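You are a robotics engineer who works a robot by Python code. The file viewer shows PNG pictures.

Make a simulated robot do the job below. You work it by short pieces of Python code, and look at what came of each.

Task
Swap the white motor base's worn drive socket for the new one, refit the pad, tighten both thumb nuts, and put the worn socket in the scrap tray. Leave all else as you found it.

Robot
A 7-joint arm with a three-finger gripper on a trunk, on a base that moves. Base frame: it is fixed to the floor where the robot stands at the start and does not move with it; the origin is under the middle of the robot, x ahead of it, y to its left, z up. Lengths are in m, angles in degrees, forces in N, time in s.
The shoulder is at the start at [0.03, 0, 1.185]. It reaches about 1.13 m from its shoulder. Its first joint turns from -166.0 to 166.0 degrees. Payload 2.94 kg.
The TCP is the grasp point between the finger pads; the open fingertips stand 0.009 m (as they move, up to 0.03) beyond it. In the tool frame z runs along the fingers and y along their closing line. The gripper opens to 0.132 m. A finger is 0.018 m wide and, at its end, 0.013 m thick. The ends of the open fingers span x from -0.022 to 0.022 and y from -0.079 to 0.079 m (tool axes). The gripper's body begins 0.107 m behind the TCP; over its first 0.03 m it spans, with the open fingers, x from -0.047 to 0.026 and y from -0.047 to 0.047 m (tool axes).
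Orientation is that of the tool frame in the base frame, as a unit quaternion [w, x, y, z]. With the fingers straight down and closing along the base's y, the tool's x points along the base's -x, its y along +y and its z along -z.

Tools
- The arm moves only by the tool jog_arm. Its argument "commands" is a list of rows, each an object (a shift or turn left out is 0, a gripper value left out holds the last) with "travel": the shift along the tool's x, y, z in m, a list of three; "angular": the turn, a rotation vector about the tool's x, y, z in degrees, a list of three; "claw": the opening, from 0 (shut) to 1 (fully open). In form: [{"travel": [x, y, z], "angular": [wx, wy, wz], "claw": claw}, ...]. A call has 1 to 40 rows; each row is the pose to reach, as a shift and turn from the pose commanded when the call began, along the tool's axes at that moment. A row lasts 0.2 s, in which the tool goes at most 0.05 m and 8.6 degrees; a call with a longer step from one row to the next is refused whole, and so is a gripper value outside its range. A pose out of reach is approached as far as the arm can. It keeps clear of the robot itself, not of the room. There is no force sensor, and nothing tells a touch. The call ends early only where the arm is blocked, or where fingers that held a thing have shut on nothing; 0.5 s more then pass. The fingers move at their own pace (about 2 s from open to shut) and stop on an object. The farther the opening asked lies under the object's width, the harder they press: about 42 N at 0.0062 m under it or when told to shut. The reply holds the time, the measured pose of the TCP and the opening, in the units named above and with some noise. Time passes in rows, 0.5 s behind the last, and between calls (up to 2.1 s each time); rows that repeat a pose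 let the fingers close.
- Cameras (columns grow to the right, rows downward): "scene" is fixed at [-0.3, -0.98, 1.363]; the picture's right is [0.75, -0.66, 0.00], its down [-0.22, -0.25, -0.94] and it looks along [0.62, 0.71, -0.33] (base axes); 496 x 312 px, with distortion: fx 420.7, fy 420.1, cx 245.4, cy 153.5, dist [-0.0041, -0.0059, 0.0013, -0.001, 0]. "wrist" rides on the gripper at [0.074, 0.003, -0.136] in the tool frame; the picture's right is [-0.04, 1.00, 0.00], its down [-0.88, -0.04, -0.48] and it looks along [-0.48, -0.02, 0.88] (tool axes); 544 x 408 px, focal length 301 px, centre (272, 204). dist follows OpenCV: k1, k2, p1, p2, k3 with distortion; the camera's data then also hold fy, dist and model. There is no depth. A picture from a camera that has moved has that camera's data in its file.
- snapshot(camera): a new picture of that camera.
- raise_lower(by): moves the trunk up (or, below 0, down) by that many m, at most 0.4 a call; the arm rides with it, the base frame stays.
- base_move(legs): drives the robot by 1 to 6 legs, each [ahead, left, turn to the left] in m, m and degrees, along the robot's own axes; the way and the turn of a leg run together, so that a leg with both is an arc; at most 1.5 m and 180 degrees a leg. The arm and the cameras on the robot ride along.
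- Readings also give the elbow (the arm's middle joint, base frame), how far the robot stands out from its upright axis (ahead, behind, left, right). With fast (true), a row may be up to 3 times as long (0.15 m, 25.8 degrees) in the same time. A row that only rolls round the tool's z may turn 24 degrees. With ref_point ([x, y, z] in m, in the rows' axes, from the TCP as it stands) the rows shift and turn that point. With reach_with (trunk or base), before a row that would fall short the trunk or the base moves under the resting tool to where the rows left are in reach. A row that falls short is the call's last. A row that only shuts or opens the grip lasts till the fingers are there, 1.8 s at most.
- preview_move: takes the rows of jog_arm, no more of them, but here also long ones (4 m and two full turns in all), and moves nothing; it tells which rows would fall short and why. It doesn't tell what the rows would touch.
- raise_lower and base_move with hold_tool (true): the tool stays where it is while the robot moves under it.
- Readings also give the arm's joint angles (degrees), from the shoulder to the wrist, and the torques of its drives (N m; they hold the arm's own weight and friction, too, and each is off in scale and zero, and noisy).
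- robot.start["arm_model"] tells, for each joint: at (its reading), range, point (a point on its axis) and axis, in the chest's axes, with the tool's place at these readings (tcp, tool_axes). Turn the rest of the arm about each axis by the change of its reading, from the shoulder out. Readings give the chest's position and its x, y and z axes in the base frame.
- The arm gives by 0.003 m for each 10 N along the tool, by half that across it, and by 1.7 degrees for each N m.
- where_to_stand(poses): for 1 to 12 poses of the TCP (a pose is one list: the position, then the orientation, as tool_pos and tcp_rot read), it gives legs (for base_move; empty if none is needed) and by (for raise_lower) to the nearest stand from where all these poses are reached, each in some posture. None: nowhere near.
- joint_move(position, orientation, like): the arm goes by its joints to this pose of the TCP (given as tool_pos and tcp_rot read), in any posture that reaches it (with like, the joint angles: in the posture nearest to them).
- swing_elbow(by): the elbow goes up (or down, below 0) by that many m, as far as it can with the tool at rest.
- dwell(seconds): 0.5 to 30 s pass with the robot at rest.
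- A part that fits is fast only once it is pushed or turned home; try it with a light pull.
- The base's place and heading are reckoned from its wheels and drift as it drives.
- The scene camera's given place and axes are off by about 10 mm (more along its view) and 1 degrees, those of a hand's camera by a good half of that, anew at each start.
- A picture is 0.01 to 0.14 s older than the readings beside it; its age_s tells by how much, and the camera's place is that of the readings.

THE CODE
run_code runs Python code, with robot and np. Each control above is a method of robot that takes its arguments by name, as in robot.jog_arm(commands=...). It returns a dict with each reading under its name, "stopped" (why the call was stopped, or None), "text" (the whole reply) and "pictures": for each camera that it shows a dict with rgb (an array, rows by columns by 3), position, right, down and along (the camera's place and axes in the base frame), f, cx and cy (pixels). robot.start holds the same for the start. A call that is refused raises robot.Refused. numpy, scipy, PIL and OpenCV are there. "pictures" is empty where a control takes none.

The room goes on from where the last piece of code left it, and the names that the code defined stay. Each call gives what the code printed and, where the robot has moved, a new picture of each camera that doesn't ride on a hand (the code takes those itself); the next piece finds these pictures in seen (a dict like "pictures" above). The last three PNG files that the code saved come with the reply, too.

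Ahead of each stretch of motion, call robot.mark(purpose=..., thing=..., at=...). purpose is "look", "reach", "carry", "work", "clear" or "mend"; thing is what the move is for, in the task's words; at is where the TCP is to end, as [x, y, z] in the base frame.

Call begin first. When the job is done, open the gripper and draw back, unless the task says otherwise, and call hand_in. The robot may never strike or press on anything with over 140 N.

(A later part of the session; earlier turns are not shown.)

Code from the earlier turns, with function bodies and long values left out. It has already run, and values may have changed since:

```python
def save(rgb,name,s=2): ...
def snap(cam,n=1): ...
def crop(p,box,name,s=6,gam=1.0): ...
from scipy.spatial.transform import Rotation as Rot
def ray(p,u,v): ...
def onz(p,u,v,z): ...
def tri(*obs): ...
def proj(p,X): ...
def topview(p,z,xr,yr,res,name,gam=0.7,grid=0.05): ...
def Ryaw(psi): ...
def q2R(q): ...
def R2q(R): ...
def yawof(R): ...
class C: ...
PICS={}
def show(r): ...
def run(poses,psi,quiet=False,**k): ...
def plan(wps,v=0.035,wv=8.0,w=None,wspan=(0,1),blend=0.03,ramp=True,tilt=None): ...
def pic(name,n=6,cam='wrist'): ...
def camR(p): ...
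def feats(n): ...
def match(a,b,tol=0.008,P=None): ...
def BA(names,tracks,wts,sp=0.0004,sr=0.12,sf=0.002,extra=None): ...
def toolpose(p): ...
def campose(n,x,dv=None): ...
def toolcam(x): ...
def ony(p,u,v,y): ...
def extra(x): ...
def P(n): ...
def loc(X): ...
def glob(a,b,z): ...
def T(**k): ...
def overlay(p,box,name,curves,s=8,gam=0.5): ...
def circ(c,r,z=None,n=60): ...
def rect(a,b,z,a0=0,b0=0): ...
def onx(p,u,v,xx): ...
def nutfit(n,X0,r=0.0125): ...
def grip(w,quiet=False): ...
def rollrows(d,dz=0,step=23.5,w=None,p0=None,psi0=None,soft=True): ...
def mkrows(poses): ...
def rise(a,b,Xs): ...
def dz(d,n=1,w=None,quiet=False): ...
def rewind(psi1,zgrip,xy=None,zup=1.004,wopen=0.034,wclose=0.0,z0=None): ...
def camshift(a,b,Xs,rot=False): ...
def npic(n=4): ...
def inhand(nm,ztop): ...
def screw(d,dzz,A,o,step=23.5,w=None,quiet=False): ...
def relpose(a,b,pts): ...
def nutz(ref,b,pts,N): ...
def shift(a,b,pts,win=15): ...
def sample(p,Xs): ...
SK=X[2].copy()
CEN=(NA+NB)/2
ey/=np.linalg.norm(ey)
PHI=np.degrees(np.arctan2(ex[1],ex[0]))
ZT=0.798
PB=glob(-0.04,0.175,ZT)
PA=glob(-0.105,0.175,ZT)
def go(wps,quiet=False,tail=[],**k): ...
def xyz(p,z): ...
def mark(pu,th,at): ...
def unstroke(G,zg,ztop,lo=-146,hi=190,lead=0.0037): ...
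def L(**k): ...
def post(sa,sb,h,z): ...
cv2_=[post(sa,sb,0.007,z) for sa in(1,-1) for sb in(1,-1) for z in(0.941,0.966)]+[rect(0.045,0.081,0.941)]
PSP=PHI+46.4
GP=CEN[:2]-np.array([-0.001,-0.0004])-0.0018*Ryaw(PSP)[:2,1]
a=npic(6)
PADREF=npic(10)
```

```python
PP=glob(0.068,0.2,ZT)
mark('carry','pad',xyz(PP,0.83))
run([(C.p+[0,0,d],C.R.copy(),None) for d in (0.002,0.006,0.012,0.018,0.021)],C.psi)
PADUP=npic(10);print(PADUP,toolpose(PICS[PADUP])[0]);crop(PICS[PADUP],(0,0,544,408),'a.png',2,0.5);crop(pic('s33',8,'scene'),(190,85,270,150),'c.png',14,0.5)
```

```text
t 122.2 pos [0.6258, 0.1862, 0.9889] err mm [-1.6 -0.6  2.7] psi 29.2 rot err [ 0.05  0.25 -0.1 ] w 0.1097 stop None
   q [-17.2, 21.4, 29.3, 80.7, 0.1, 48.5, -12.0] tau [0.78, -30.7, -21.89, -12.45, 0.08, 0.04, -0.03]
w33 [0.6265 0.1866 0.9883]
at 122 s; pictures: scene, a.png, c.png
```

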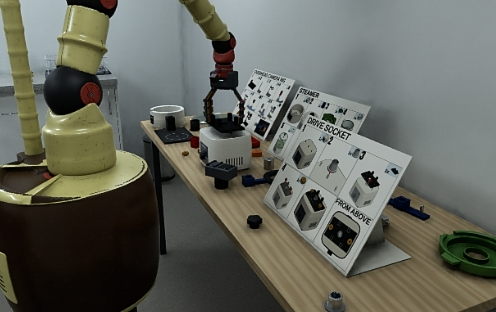

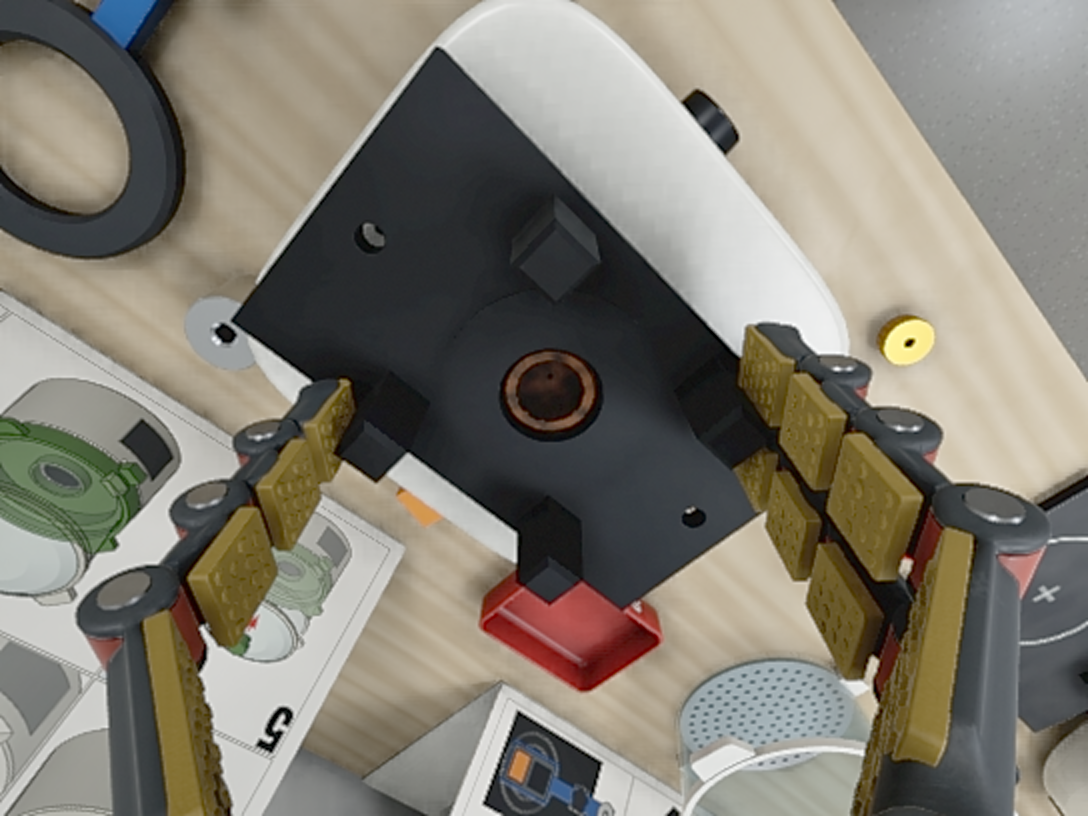

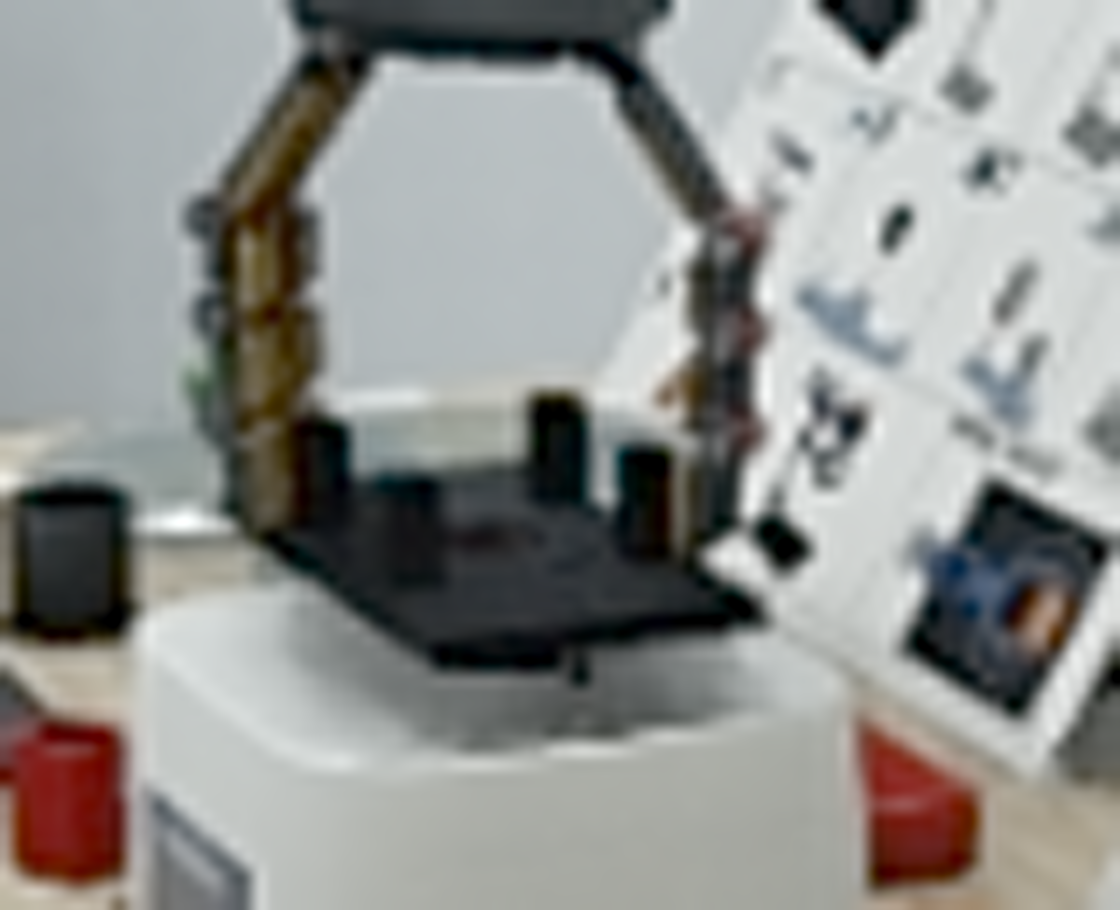

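```python
p17=P('w17')
print(L(w17=(845,498),w30=(535,754)))
red=np.array([loc(onz(p17,u/2,v/2,0.838))[:2] for u,v in [(808,420),(923,363),(953,453),(845,498)]]);print(red)
print(L(w2=(820,265),w31=(657,618)),L(w2=(820,265),w3=(797,72)),L(w2=(920,341),w3=(970,68),w31=(481,608)),L(w2=(1068,195),w31=(583,674)),L(w2=(975,114),w31=(657,620)))
tray=np.array([loc(onz(P('w2'),u/2,v/2,0.83))[:2] for u,v in [(822,275),(978,108),(1074,192),(920,346)]]);print(tray)
print([loc(onz(p17,u/2,v/2,0.805))[:2] for u,v in [(275,400),(326,600)]])
def dens(poly,n=12):
    poly=np.array(poly);return np.concatenate([np.linspace(poly[i],poly[(i+1)%len(poly)],n) for i in range(len(poly))])
obs=np.concatenate([dens(red),dens(tray,30),np.linspace([-0.08,0.092],[0.08,0.092],40),circ(loc(PB),0.014)[:,:2],circ([0.16,0.41,0],0.10)[:,:2]])
from scipy.spatial import cKDTree
kd=cKDTree(obs)
def r2(a): a=np.radians(a);return np.array([[np.cos(a),-np.sin(a)],[np.sin(a),np.cos(a)]])
shape=np.concatenate([dens([(0.045,0.081),(0.045,-0.081),(-0.045,-0.081),(-0.045,0.081)],30),np.concatenate([dens([(0.022,0.06),(0.022,0.082),(-0.022,0.082),(-0.022,0.06)]),dens([(0.009,-0.06),(0.009,-0.082),(-0.009,-0.082),(-0.009,-0.06)])])@r2(46.4).T])
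best=[]
for a_ in np.arange(0.04,0.1,0.003):
  for b_ in np.arange(0.18,0.25,0.003):
    for t_ in (-30,-20,-10,0,10,20): best.append((kd.query(shape@r2(t_).T+[a_,b_])[0].min(),a_,b_,t_))
for t_ in (-30,-20,-10,0,10,20): print(np.round(max(b for b in best if b[3]==t_),4))
```

```text
(array([-0.0136,  0.2582,  0.8402]), [0.0006, 0.0006])
[[-0.0374  0.2441]
 [-0.0533  0.2702]
 [-0.0259  0.2856]
 [-0.0114  0.2592]]
(array([0.067 , 0.1372, 0.9315]), [0.0011, 0.0011]) (array([0.1385, 0.1417, 0.7958]), [0.0011, 0.0011]) (array([0.2119, 0.1399, 0.8257]), [0.0003, 0.0007, 0.0005]) (array([0.2126, 0.2462, 0.8225]), [0.0006, 0.0006]) (array([0.1357, 0.2455, 0.8192]), [0.0007, 0.0007])
[[0.1263 0.136 ]
 [0.1296 0.2448]
 [0.209  0.2466]
 [0.211  0.1372]]
[array([-0.0306,  0.0857]), array([0.0584, 0.0844])]
[  0.0136   0.055    0.246  -30.    ]
[  0.016   0.061   0.234 -20.   ]
[  0.0136   0.058    0.234  -10.    ]
[0.0118 0.049  0.186  0.    ]
[ 0.0037  0.049   0.195  10.    ]
[ 0.003  0.043  0.186 20.   ]
at 122 s; pictures: none, as the robot has not moved
```

```python
PP=glob(0.05,0.187,ZT); GPP=GP+(PP-CEN)[:2]+[-0.001,0]
mark('carry','pad',xyz(GPP,0.83))
go([(xyz(GP,1.025),PSP),(xyz(GPP,1.02),PSP),(xyz(GPP,0.838),PSP)],blend=0.022,v=0.032,tail=[(-0.006,None),(-0.004,None)])
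a=npic();print(a,toolpose(PICS[a])[0]);crop(PICS[a],(0,0,544,408),'a.png',2,0.55)
```

```text
t 125.7 pos [0.7283, 0.349, 0.8319] err mm [-1.2 -1.6  3.9] psi 29.2 rot err [0.08 0.14 0.01] w 0.1097 stop None
   q [-26.5, 57.1, 20.1, 48.7, 0.1, 53.8, -2.7] tau [0.28, -38.94, -21.97, -11.51, 0.58, -0.25, -0.25]
w34 [0.7284 0.3501 0.8319]
at 126 s; pictures: scene, a.png
```

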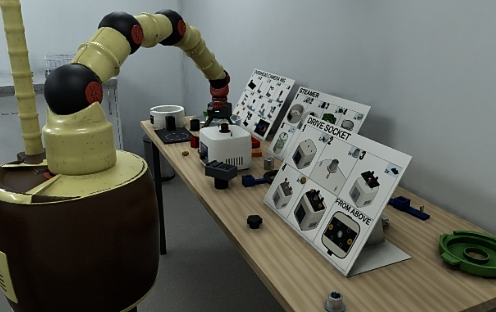

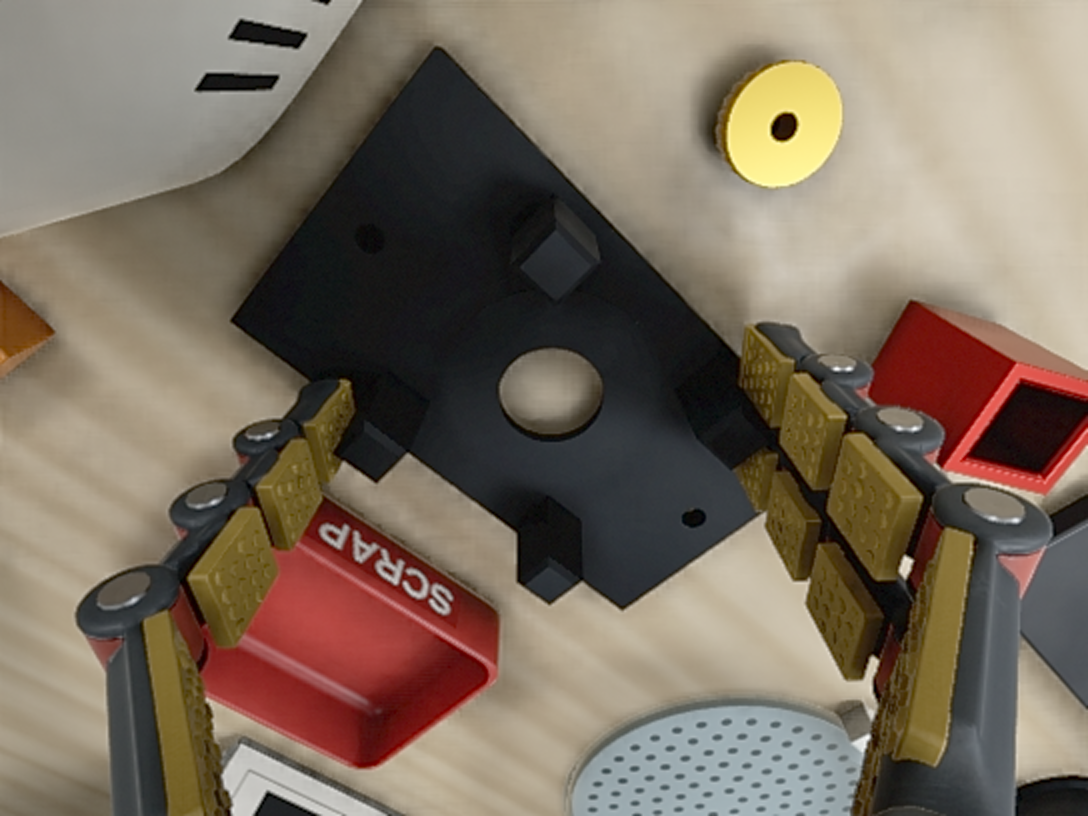

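```python
PPcmd=C.p.copy()
mark('clear','pad',xyz(GPP,0.88))
run([(C.p+[0,0,0.0005],C.R.copy(),0.122)]*2,C.psi,True)
GS=CEN[:2]-np.array([-0.0012,-0.0005])
mark('reach','worn drive socket',xyz(CEN,0.973))
go([(xyz(GPP,1.035),PSP),(xyz(GS,1.03),PHI),(xyz(GS,1.003),PHI)],blend=0.05,w=0.042,wspan=(0.25,1))
a=npic(8);print(a,toolpose(PICS[a])[0]);overlay(P(a),(130,90,420,290),'a.png',[circ(SK,0.015),circ(SK,0.02,0.937)],4,0.6);crop(pic('s35',8,'scene'),(190,85,270,150),'c.png',14,0.5)
TRAY=glob(0.170,0.192,0.845);print(TRAY)
print(robot.preview_move(commands=mkrows([(xyz(TRAY,1.03),Ryaw(PHI),None),(TRAY,Ryaw(PHI),None)]))['text'])
```

```text
t 130.0 pos [0.6264, 0.1877, 1.0037] err mm [-0.3 -0.8  0.7] psi -17.2 rot err [ 0.32 -0.16 -0.02] w 0.042 stop None
   q [-17.3, 20.2, 28.7, 81.0, 0.3, 49.6, 34.3] tau [1.18, -29.13, -20.81, -11.16, -0.02, -0.12, -0.01]
w35 [0.6265 0.1879 1.0046]
[0.8447 0.321  0.845 ]
would fall short: row 1, 2 (row 1: the arm is stretched; short by 0.015 m and 0.0 degrees; no clear posture reaches the last pose from here; it does with the base 0.1 m ahead and 0.0 to the left; it does with the tool turned by [29.0, -9.0, 0.0] degrees about the base axes; with reach_with the robot looks for a place from which the rows are in reach)
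at 130 s; pictures: scene, a.png, c.png
```

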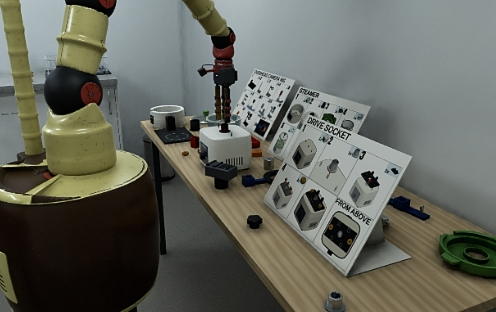

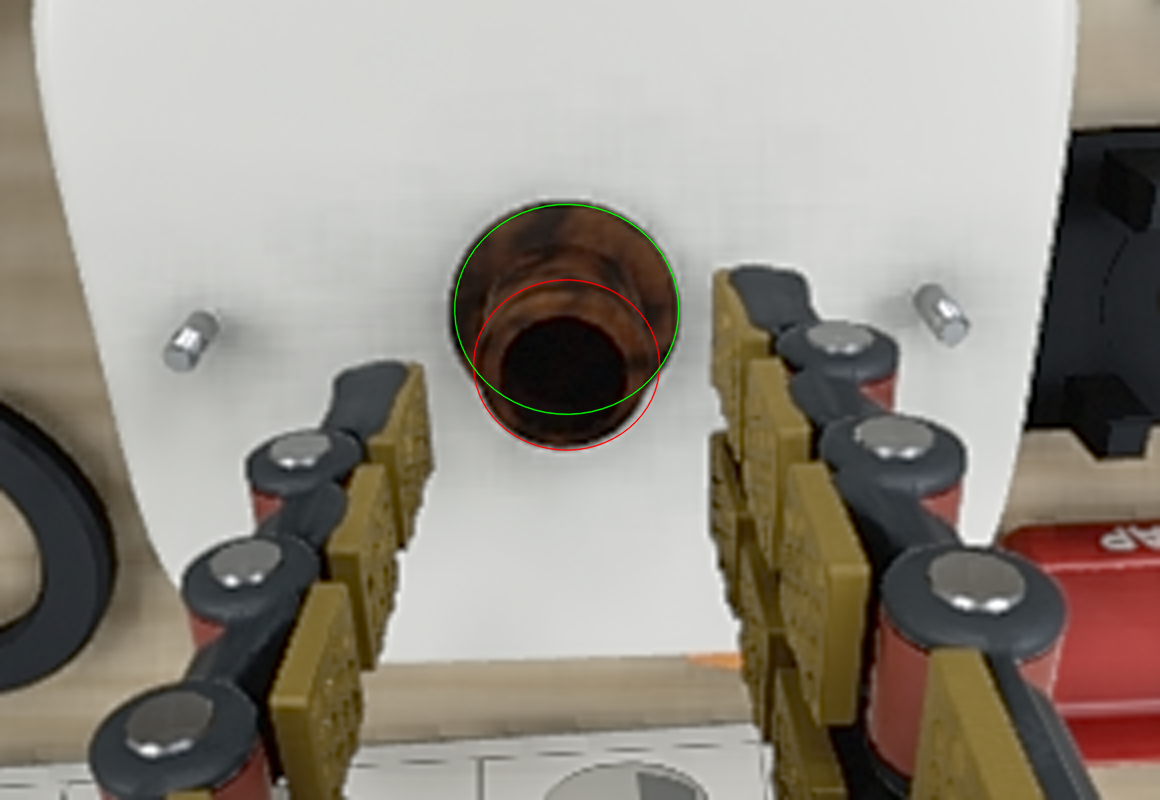

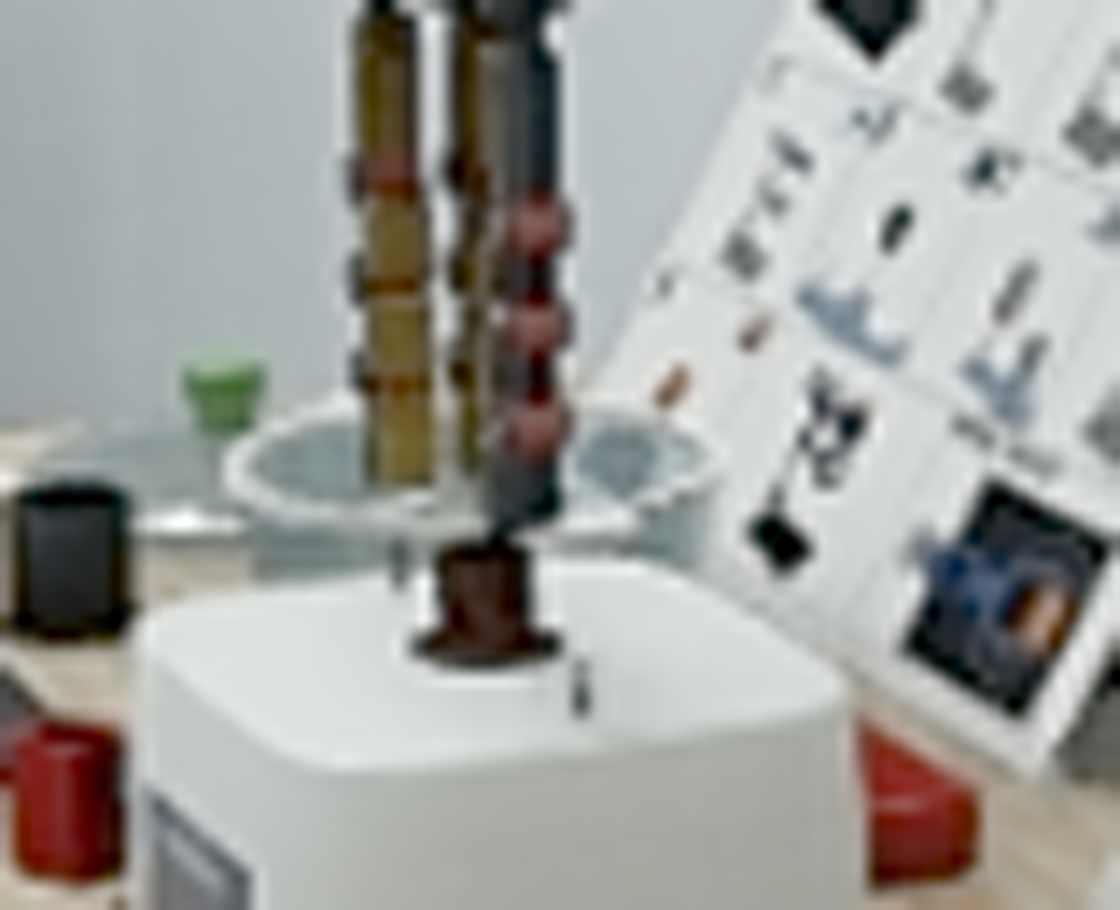

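```python
GS=GS+[-0.0005,0.0002]
go([(xyz(GS,0.9705),PHI)],v=0.016,tail=[(0,0.0)])
SREF=npic(8);print(SREF,toolpose(PICS[SREF])[0]);overlay(P(SREF),(130,90,420,290),'a.png',[circ(SK,0.015),circ(SK,0.02,0.936)],4,0.6)
mark('work','worn drive socket',xyz(GS,1.0))
dz(0.006,3)
a=npic(8);print(a,toolpose(PICS[a])[0]);crop(PICS[a],(130,90,420,290),'b.png',4,0.6)
```

```text
t 132.3 pos [0.626, 0.1873, 0.9725] err mm [-0.2 -1.4  2. ] psi -17.2 rot err [-0.1   0.13 -0.02] w 0.0263 stop None
   q [-17.4, 22.3, 29.9, 80.6, -0.1, 47.0, 34.7] tau [-2.49, -30.27, -20.9, -9.77, 0.8, -0.09, -0.08]
w36 [0.626  0.1871 0.9727]
t 133.4 pos [0.6253, 0.186, 0.974] err mm [-0.9 -2.7 -2.5] psi -17.2 rot err [-0.1   0.13 -0.02] w 0.0263 stop None
   q [-17.5, 21.9, 29.9, 80.9, -0.2, 47.0, 34.8] tau [-2.12, -35.8, -25.2, -12.63, 0.79, 0.76, -0.14]
w37 [0.6256 0.1871 0.9741]
at 133 s; pictures: scene, a.png, b.png
```

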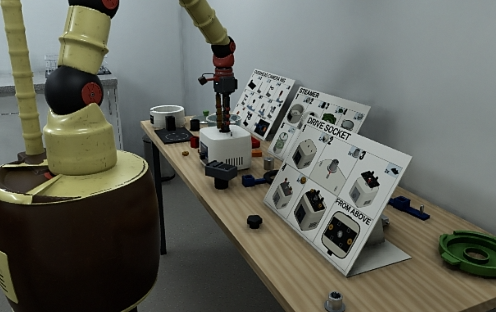

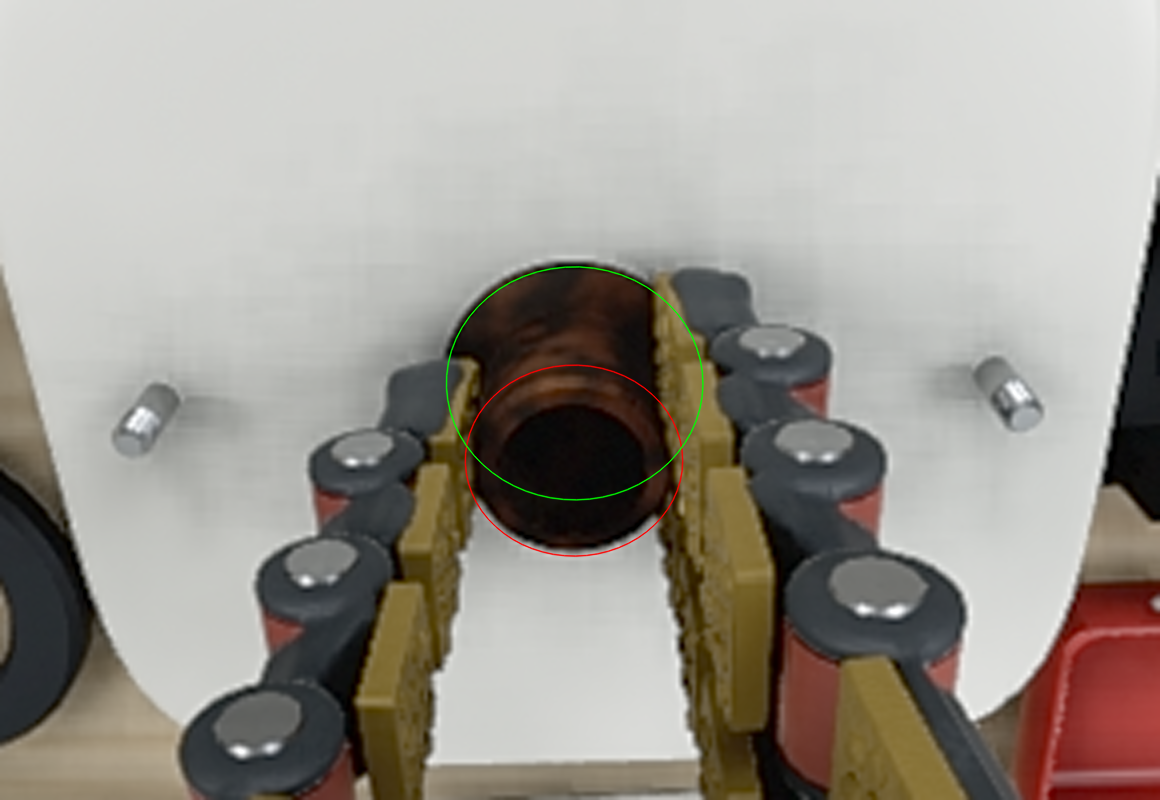

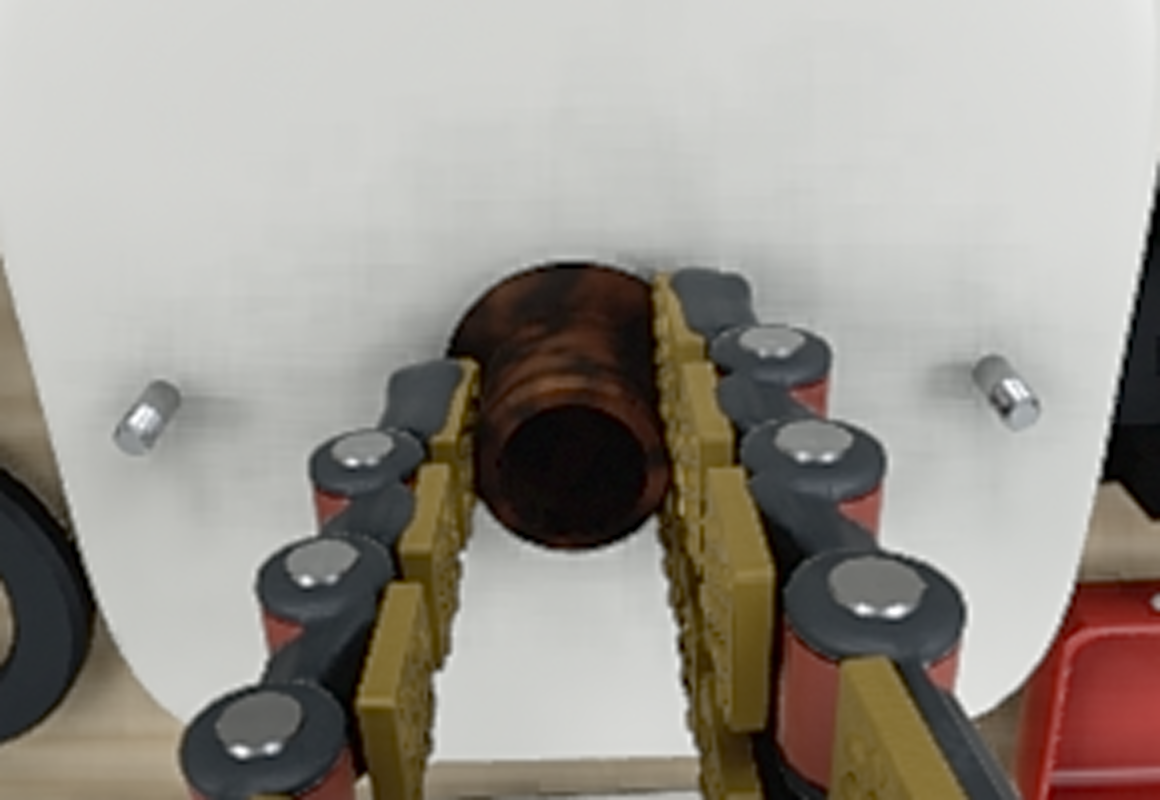

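```python
run([(C.p+[0,-0.0006,d],C.R.copy(),None) for d in (0.002,0.004,0.006)],C.psi)
a=npic(8);print(a,toolpose(PICS[a])[0]);crop(PICS[a],(130,90,420,290),'b.png',4,0.6)
print(shift(SREF,a,[(130+132/4,90+440/4),(130+1024/4,90+414/4),(130+1085/4,90+635/4)]))
```

```text
t 134.4 pos [0.6246, 0.1865, 0.9845] err mm [-1.6 -1.6  2. ] psi -17.2 rot err [0.05 0.34 0.09] w 0.0263 stop None
   q [-17.3, 21.6, 29.4, 80.7, 0.2, 48.2, 34.4] tau [0.66, -29.73, -22.19, -11.35, 0.16, -0.07, -0.15]
w38 [0.6253 0.1871 0.9846]
[[ 6.7462 -7.1939]
 [-6.2954 -7.3625]
 [-7.5894 -4.2418]]
at 134 s; pictures: scene, b.png
```

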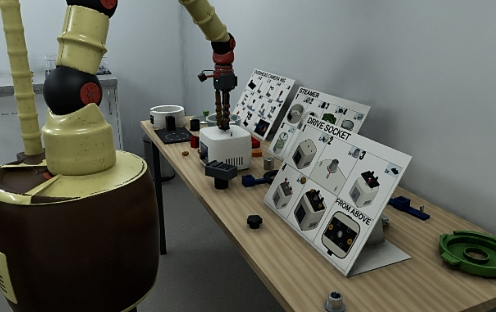

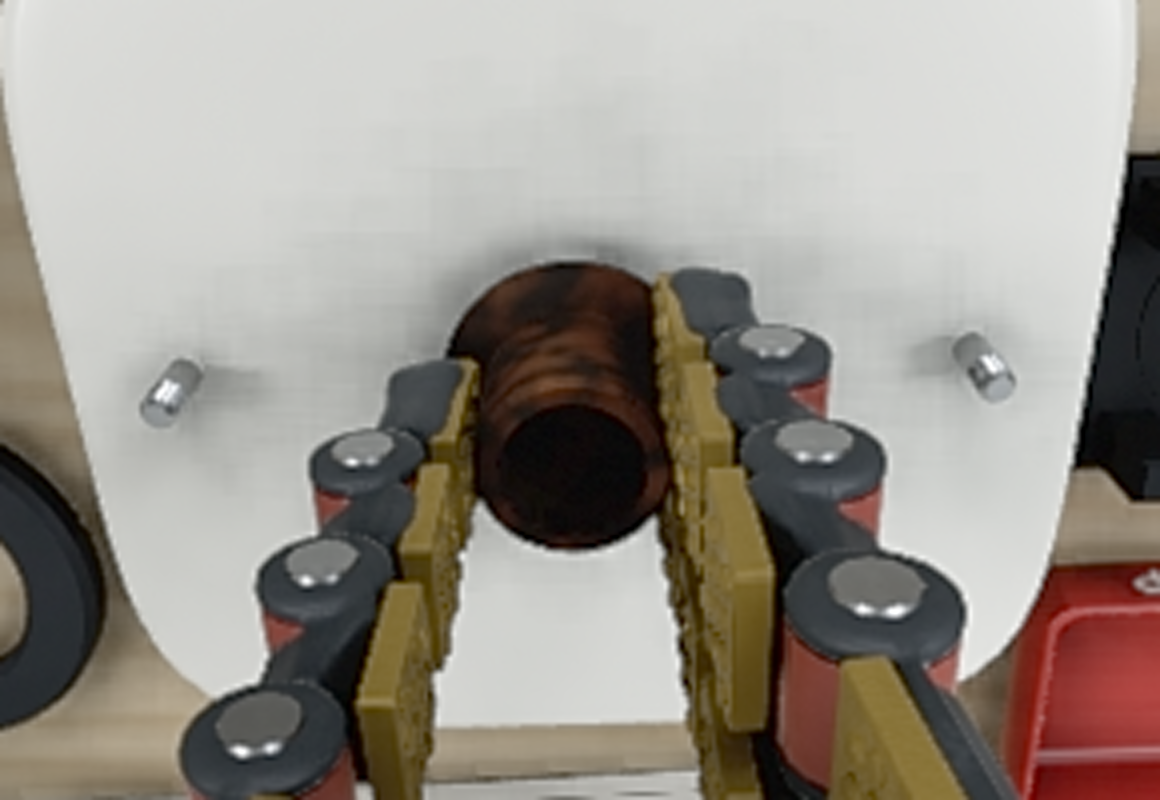

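```python
GS=C.p[:2].copy()
mark('carry','worn drive socket',TRAY)
go([(xyz(GS,1.022),PHI),(glob(0.045,0.03,1.022),PHI)],blend=0.012,v=0.02)
SH=npic(12);print(SH,toolpose(PICS[SH])[0]);crop(PICS[SH],(0,0,544,408),'a.png',2,0.7)
u,v=proj(P(SH),xyz(CEN,0.94))[0].astype(int);crop(PICS[SH],(u-25,v-25,u+25,v+25),'b.png',20,1)
def lean(ps,f): return [(p,Rot.from_rotvec(-ey*np.radians(f((i+1)/len(ps)))).as_matrix()@R,w) for i,(p,R,w) in enumerate(ps)]
for ln_ in (8,12,16):
    ps=lean(plan([(xyz(TRAY,1.0),PHI),(xyz(TRAY,0.845),PHI)],blend=0.06),lambda t:ln_*min(1,t*2))
    print(ln_,robot.preview_move(commands=mkrows(ps))['text'])
```

```text
t 136.3 pos [0.6754, 0.2012, 1.0232] err mm [-2.  -2.1  1.2] psi -17.2 rot err [0.03 0.23 0.09] w 0.0263 stop None
   q [-17.2, 27.2, 24.4, 71.9, 0.1, 56.4, 34.3] tau [0.72, -32.56, -22.52, -11.92, 0.05, -0.11, -0.12]
w39 [0.6762 0.2021 1.0236]
8 every row is in reach
12 every row is in reach
16 every row is in reach
at 136 s; pictures: scene, a.png, b.png
```

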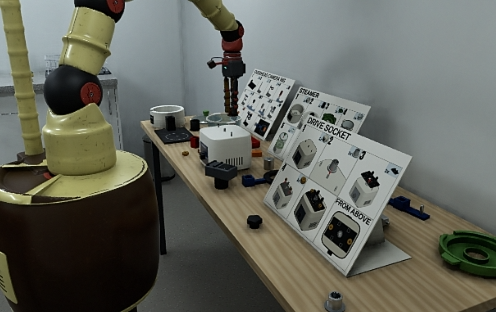

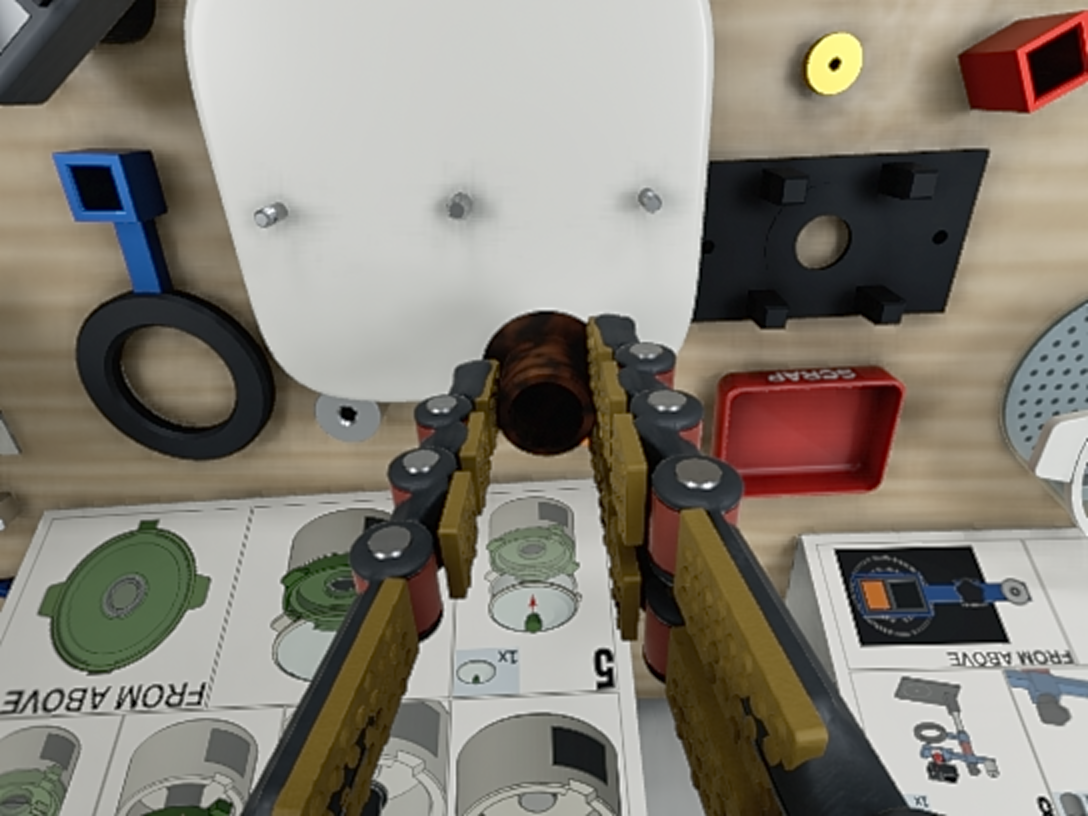

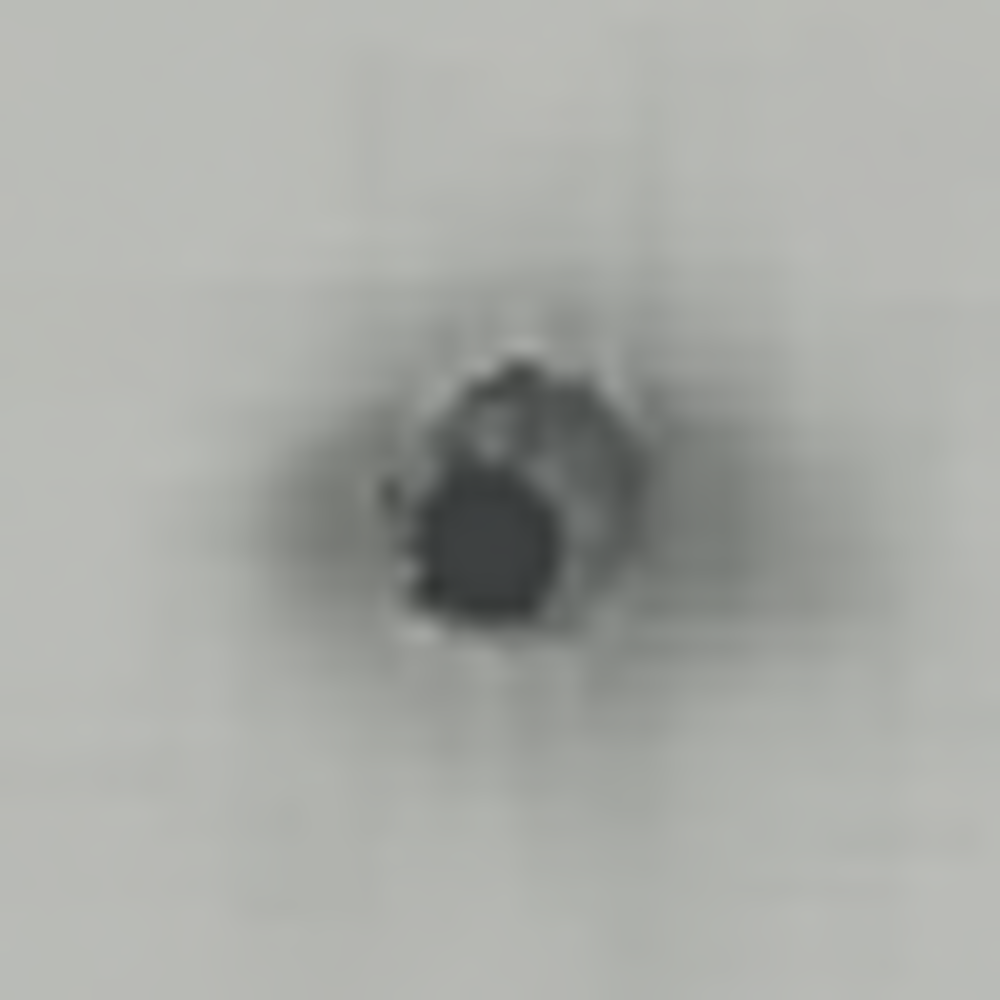

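```python
print([loc(onz(P(SH),u/2,v/2,0.824)) for u,v in [(722,384),(908,378),(880,492)]])
TRAY=glob(0.168,0.192,0.8425)
ps=lean(plan([(xyz(TRAY,1.01),PHI),(xyz(TRAY,0.85),PHI)],blend=0.06),lambda t:8*min(1,t*2))
ps+=[(xyz(TRAY,0.845),ps[-1][1],None),(xyz(TRAY,0.842),ps[-1][1],None)]
run(ps,PHI)
a=npic();print(a,toolpose(PICS[a])[0]);crop(PICS[a],(0,0,544,408),'a.png',2,0.7);print(C.last['chest position'])
```

```text
[array([0.1289, 0.1336, 0.824 ]), array([0.1286, 0.2464, 0.824 ]), array([0.2139, 0.2486, 0.824 ])]
t 139.2 pos [0.8437, 0.3212, 0.8444] err mm [ 0.9 -0.4  2.4] psi -17.2 rot err [ 0.31  0.18 -0.05] w 0.0263 stop None
   q [-23.0, 72.6, 9.7, 30.7, -5.5, 60.6, 42.8] tau [0.29, -44.49, -26.3, -13.0, -0.17, -0.27, -0.05]
w40 [0.8445 0.3217 0.8442]
[0.0088, 0.0046, 1.183]
at 139 s; pictures: scene, a.png
```

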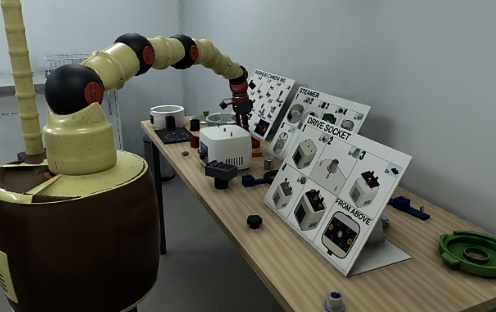

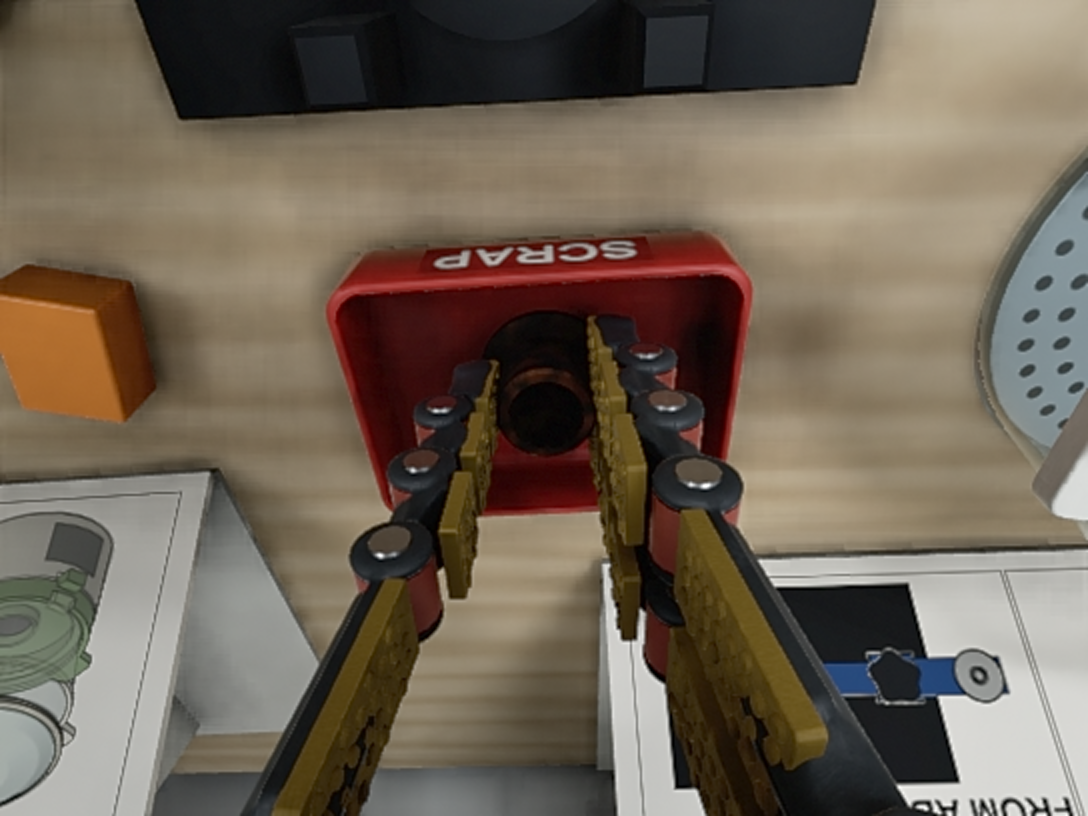

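```python
mark('clear','worn drive socket',xyz(TRAY,0.9))
run([(C.p.copy(),C.R.copy(),0.046)]*3,C.psi,True)
NS=np.array([0.289,-0.579,0.826])
mark('reach','new drive socket',xyz(NS,0.838))
ps=lean(plan([(glob(0.14,0.192,1.06),PHI),((0.52,0.05,1.12),PHI),((0.40,-0.30,1.09),PHI)],blend=0.09,v=0.047),lambda t:8*np.clip(1.3-t*2,0,1))
run(ps,PHI)
a=npic(8);print(a,toolpose(PICS[a])[0]);crop(PICS[a]['rgb'][::-1,::-1],(0,0,544,408),'a.png',2,0.7)
go([(xyz(NS,0.97),PHI)],v=0.045)
b=npic(8);print(b,toolpose(PICS[b])[0]);crop(PICS[b],(0,0,544,408),'b.png',2,0.7)
```

```text
t 146.5 pos [0.399, -0.3013, 1.0934] err mm [-1.  -1.3  3.4] psi -17.2 rot err [-0.1   0.13  0.21] w 0.0455 stop None
   q [39.4, -3.4, 30.3, 101.9, 0.0, 51.2, -22.3] tau [-0.06, -19.94, -17.83, -11.21, 0.15, -0.09, -0.05]
w41 [ 0.3994 -0.3014  1.0922]
t 148.7 pos [0.287, -0.5806, 0.9691] err mm [-2.  -1.6 -0.9] psi -17.2 rot err [ 0.34 -0.05  0.21] w 0.0455 stop None
   q [66.2, 24.2, 29.5, 78.4, 0.1, 47.8, -49.2] tau [0.2, -31.74, -21.69, -10.39, 0.12, -0.09, -0.09]
w42 [ 0.288  -0.5798  0.9695]
at 149 s; pictures: scene, a.png, b.png
```

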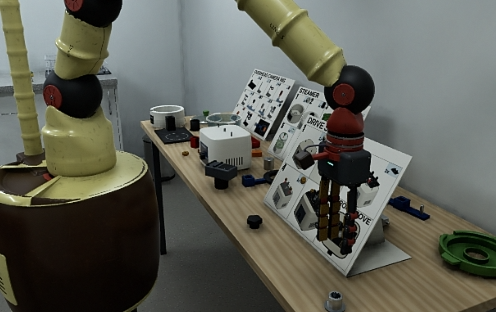

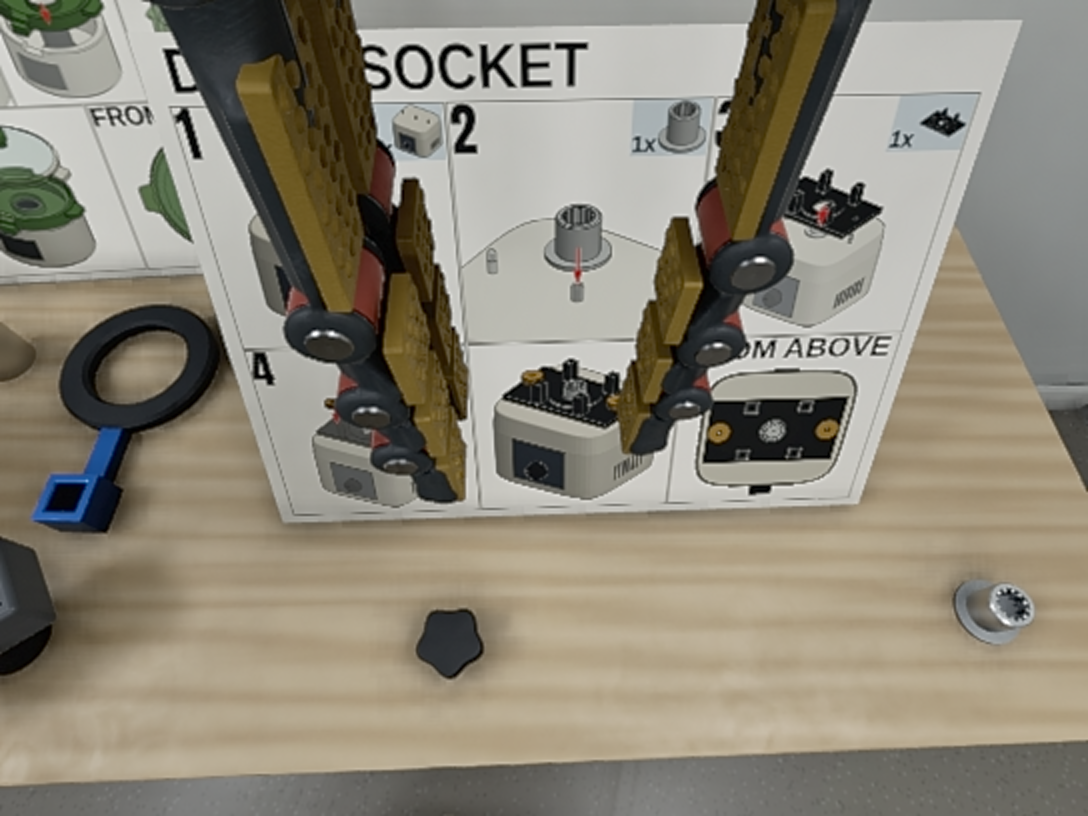

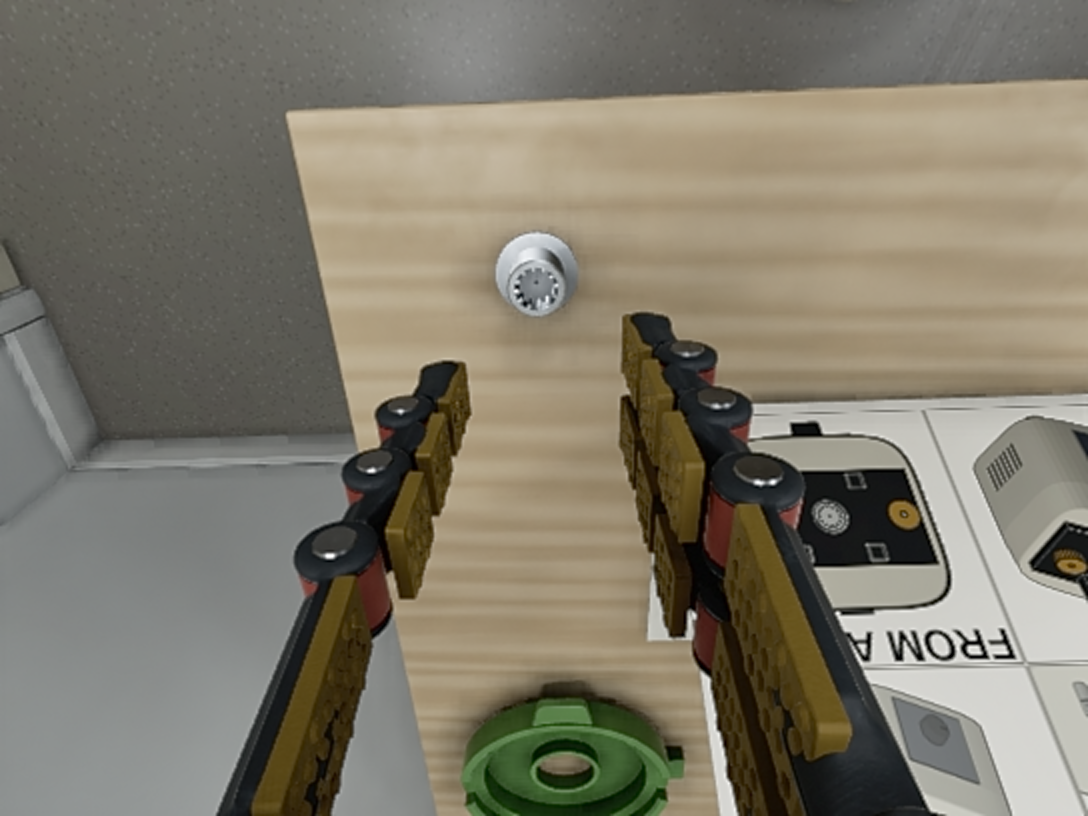

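```python
X1,e1=T(w41=(544-1012/2,408-605/2),w42=(537/2,289/2));print(X1,e1)
X2,e2=T(w41=(544-989/2,408-612/2),w42=(537/2,273/2));print(X2,e2)
cv3=[circ(X1,0.014),circ(X1,0.0205,X1[2]-0.026)]
overlay(P('w42'),(238,105,300,167),'a.png',cv3,16,0.8);overlay(P('w41'),(15,75,80,130),'b.png',cv3,16,0.8)
crop(PICS['w41']['rgb'][::-1,::-1],(225,45,360,170),'c.png',8,1)
```

```text
[ 0.291  -0.5844  0.8268] [0.0003, 0.0003]
[ 0.2902 -0.5845  0.8035] [0.0007, 0.0007]
at 149 s; pictures: a.png, b.png, c.png
```

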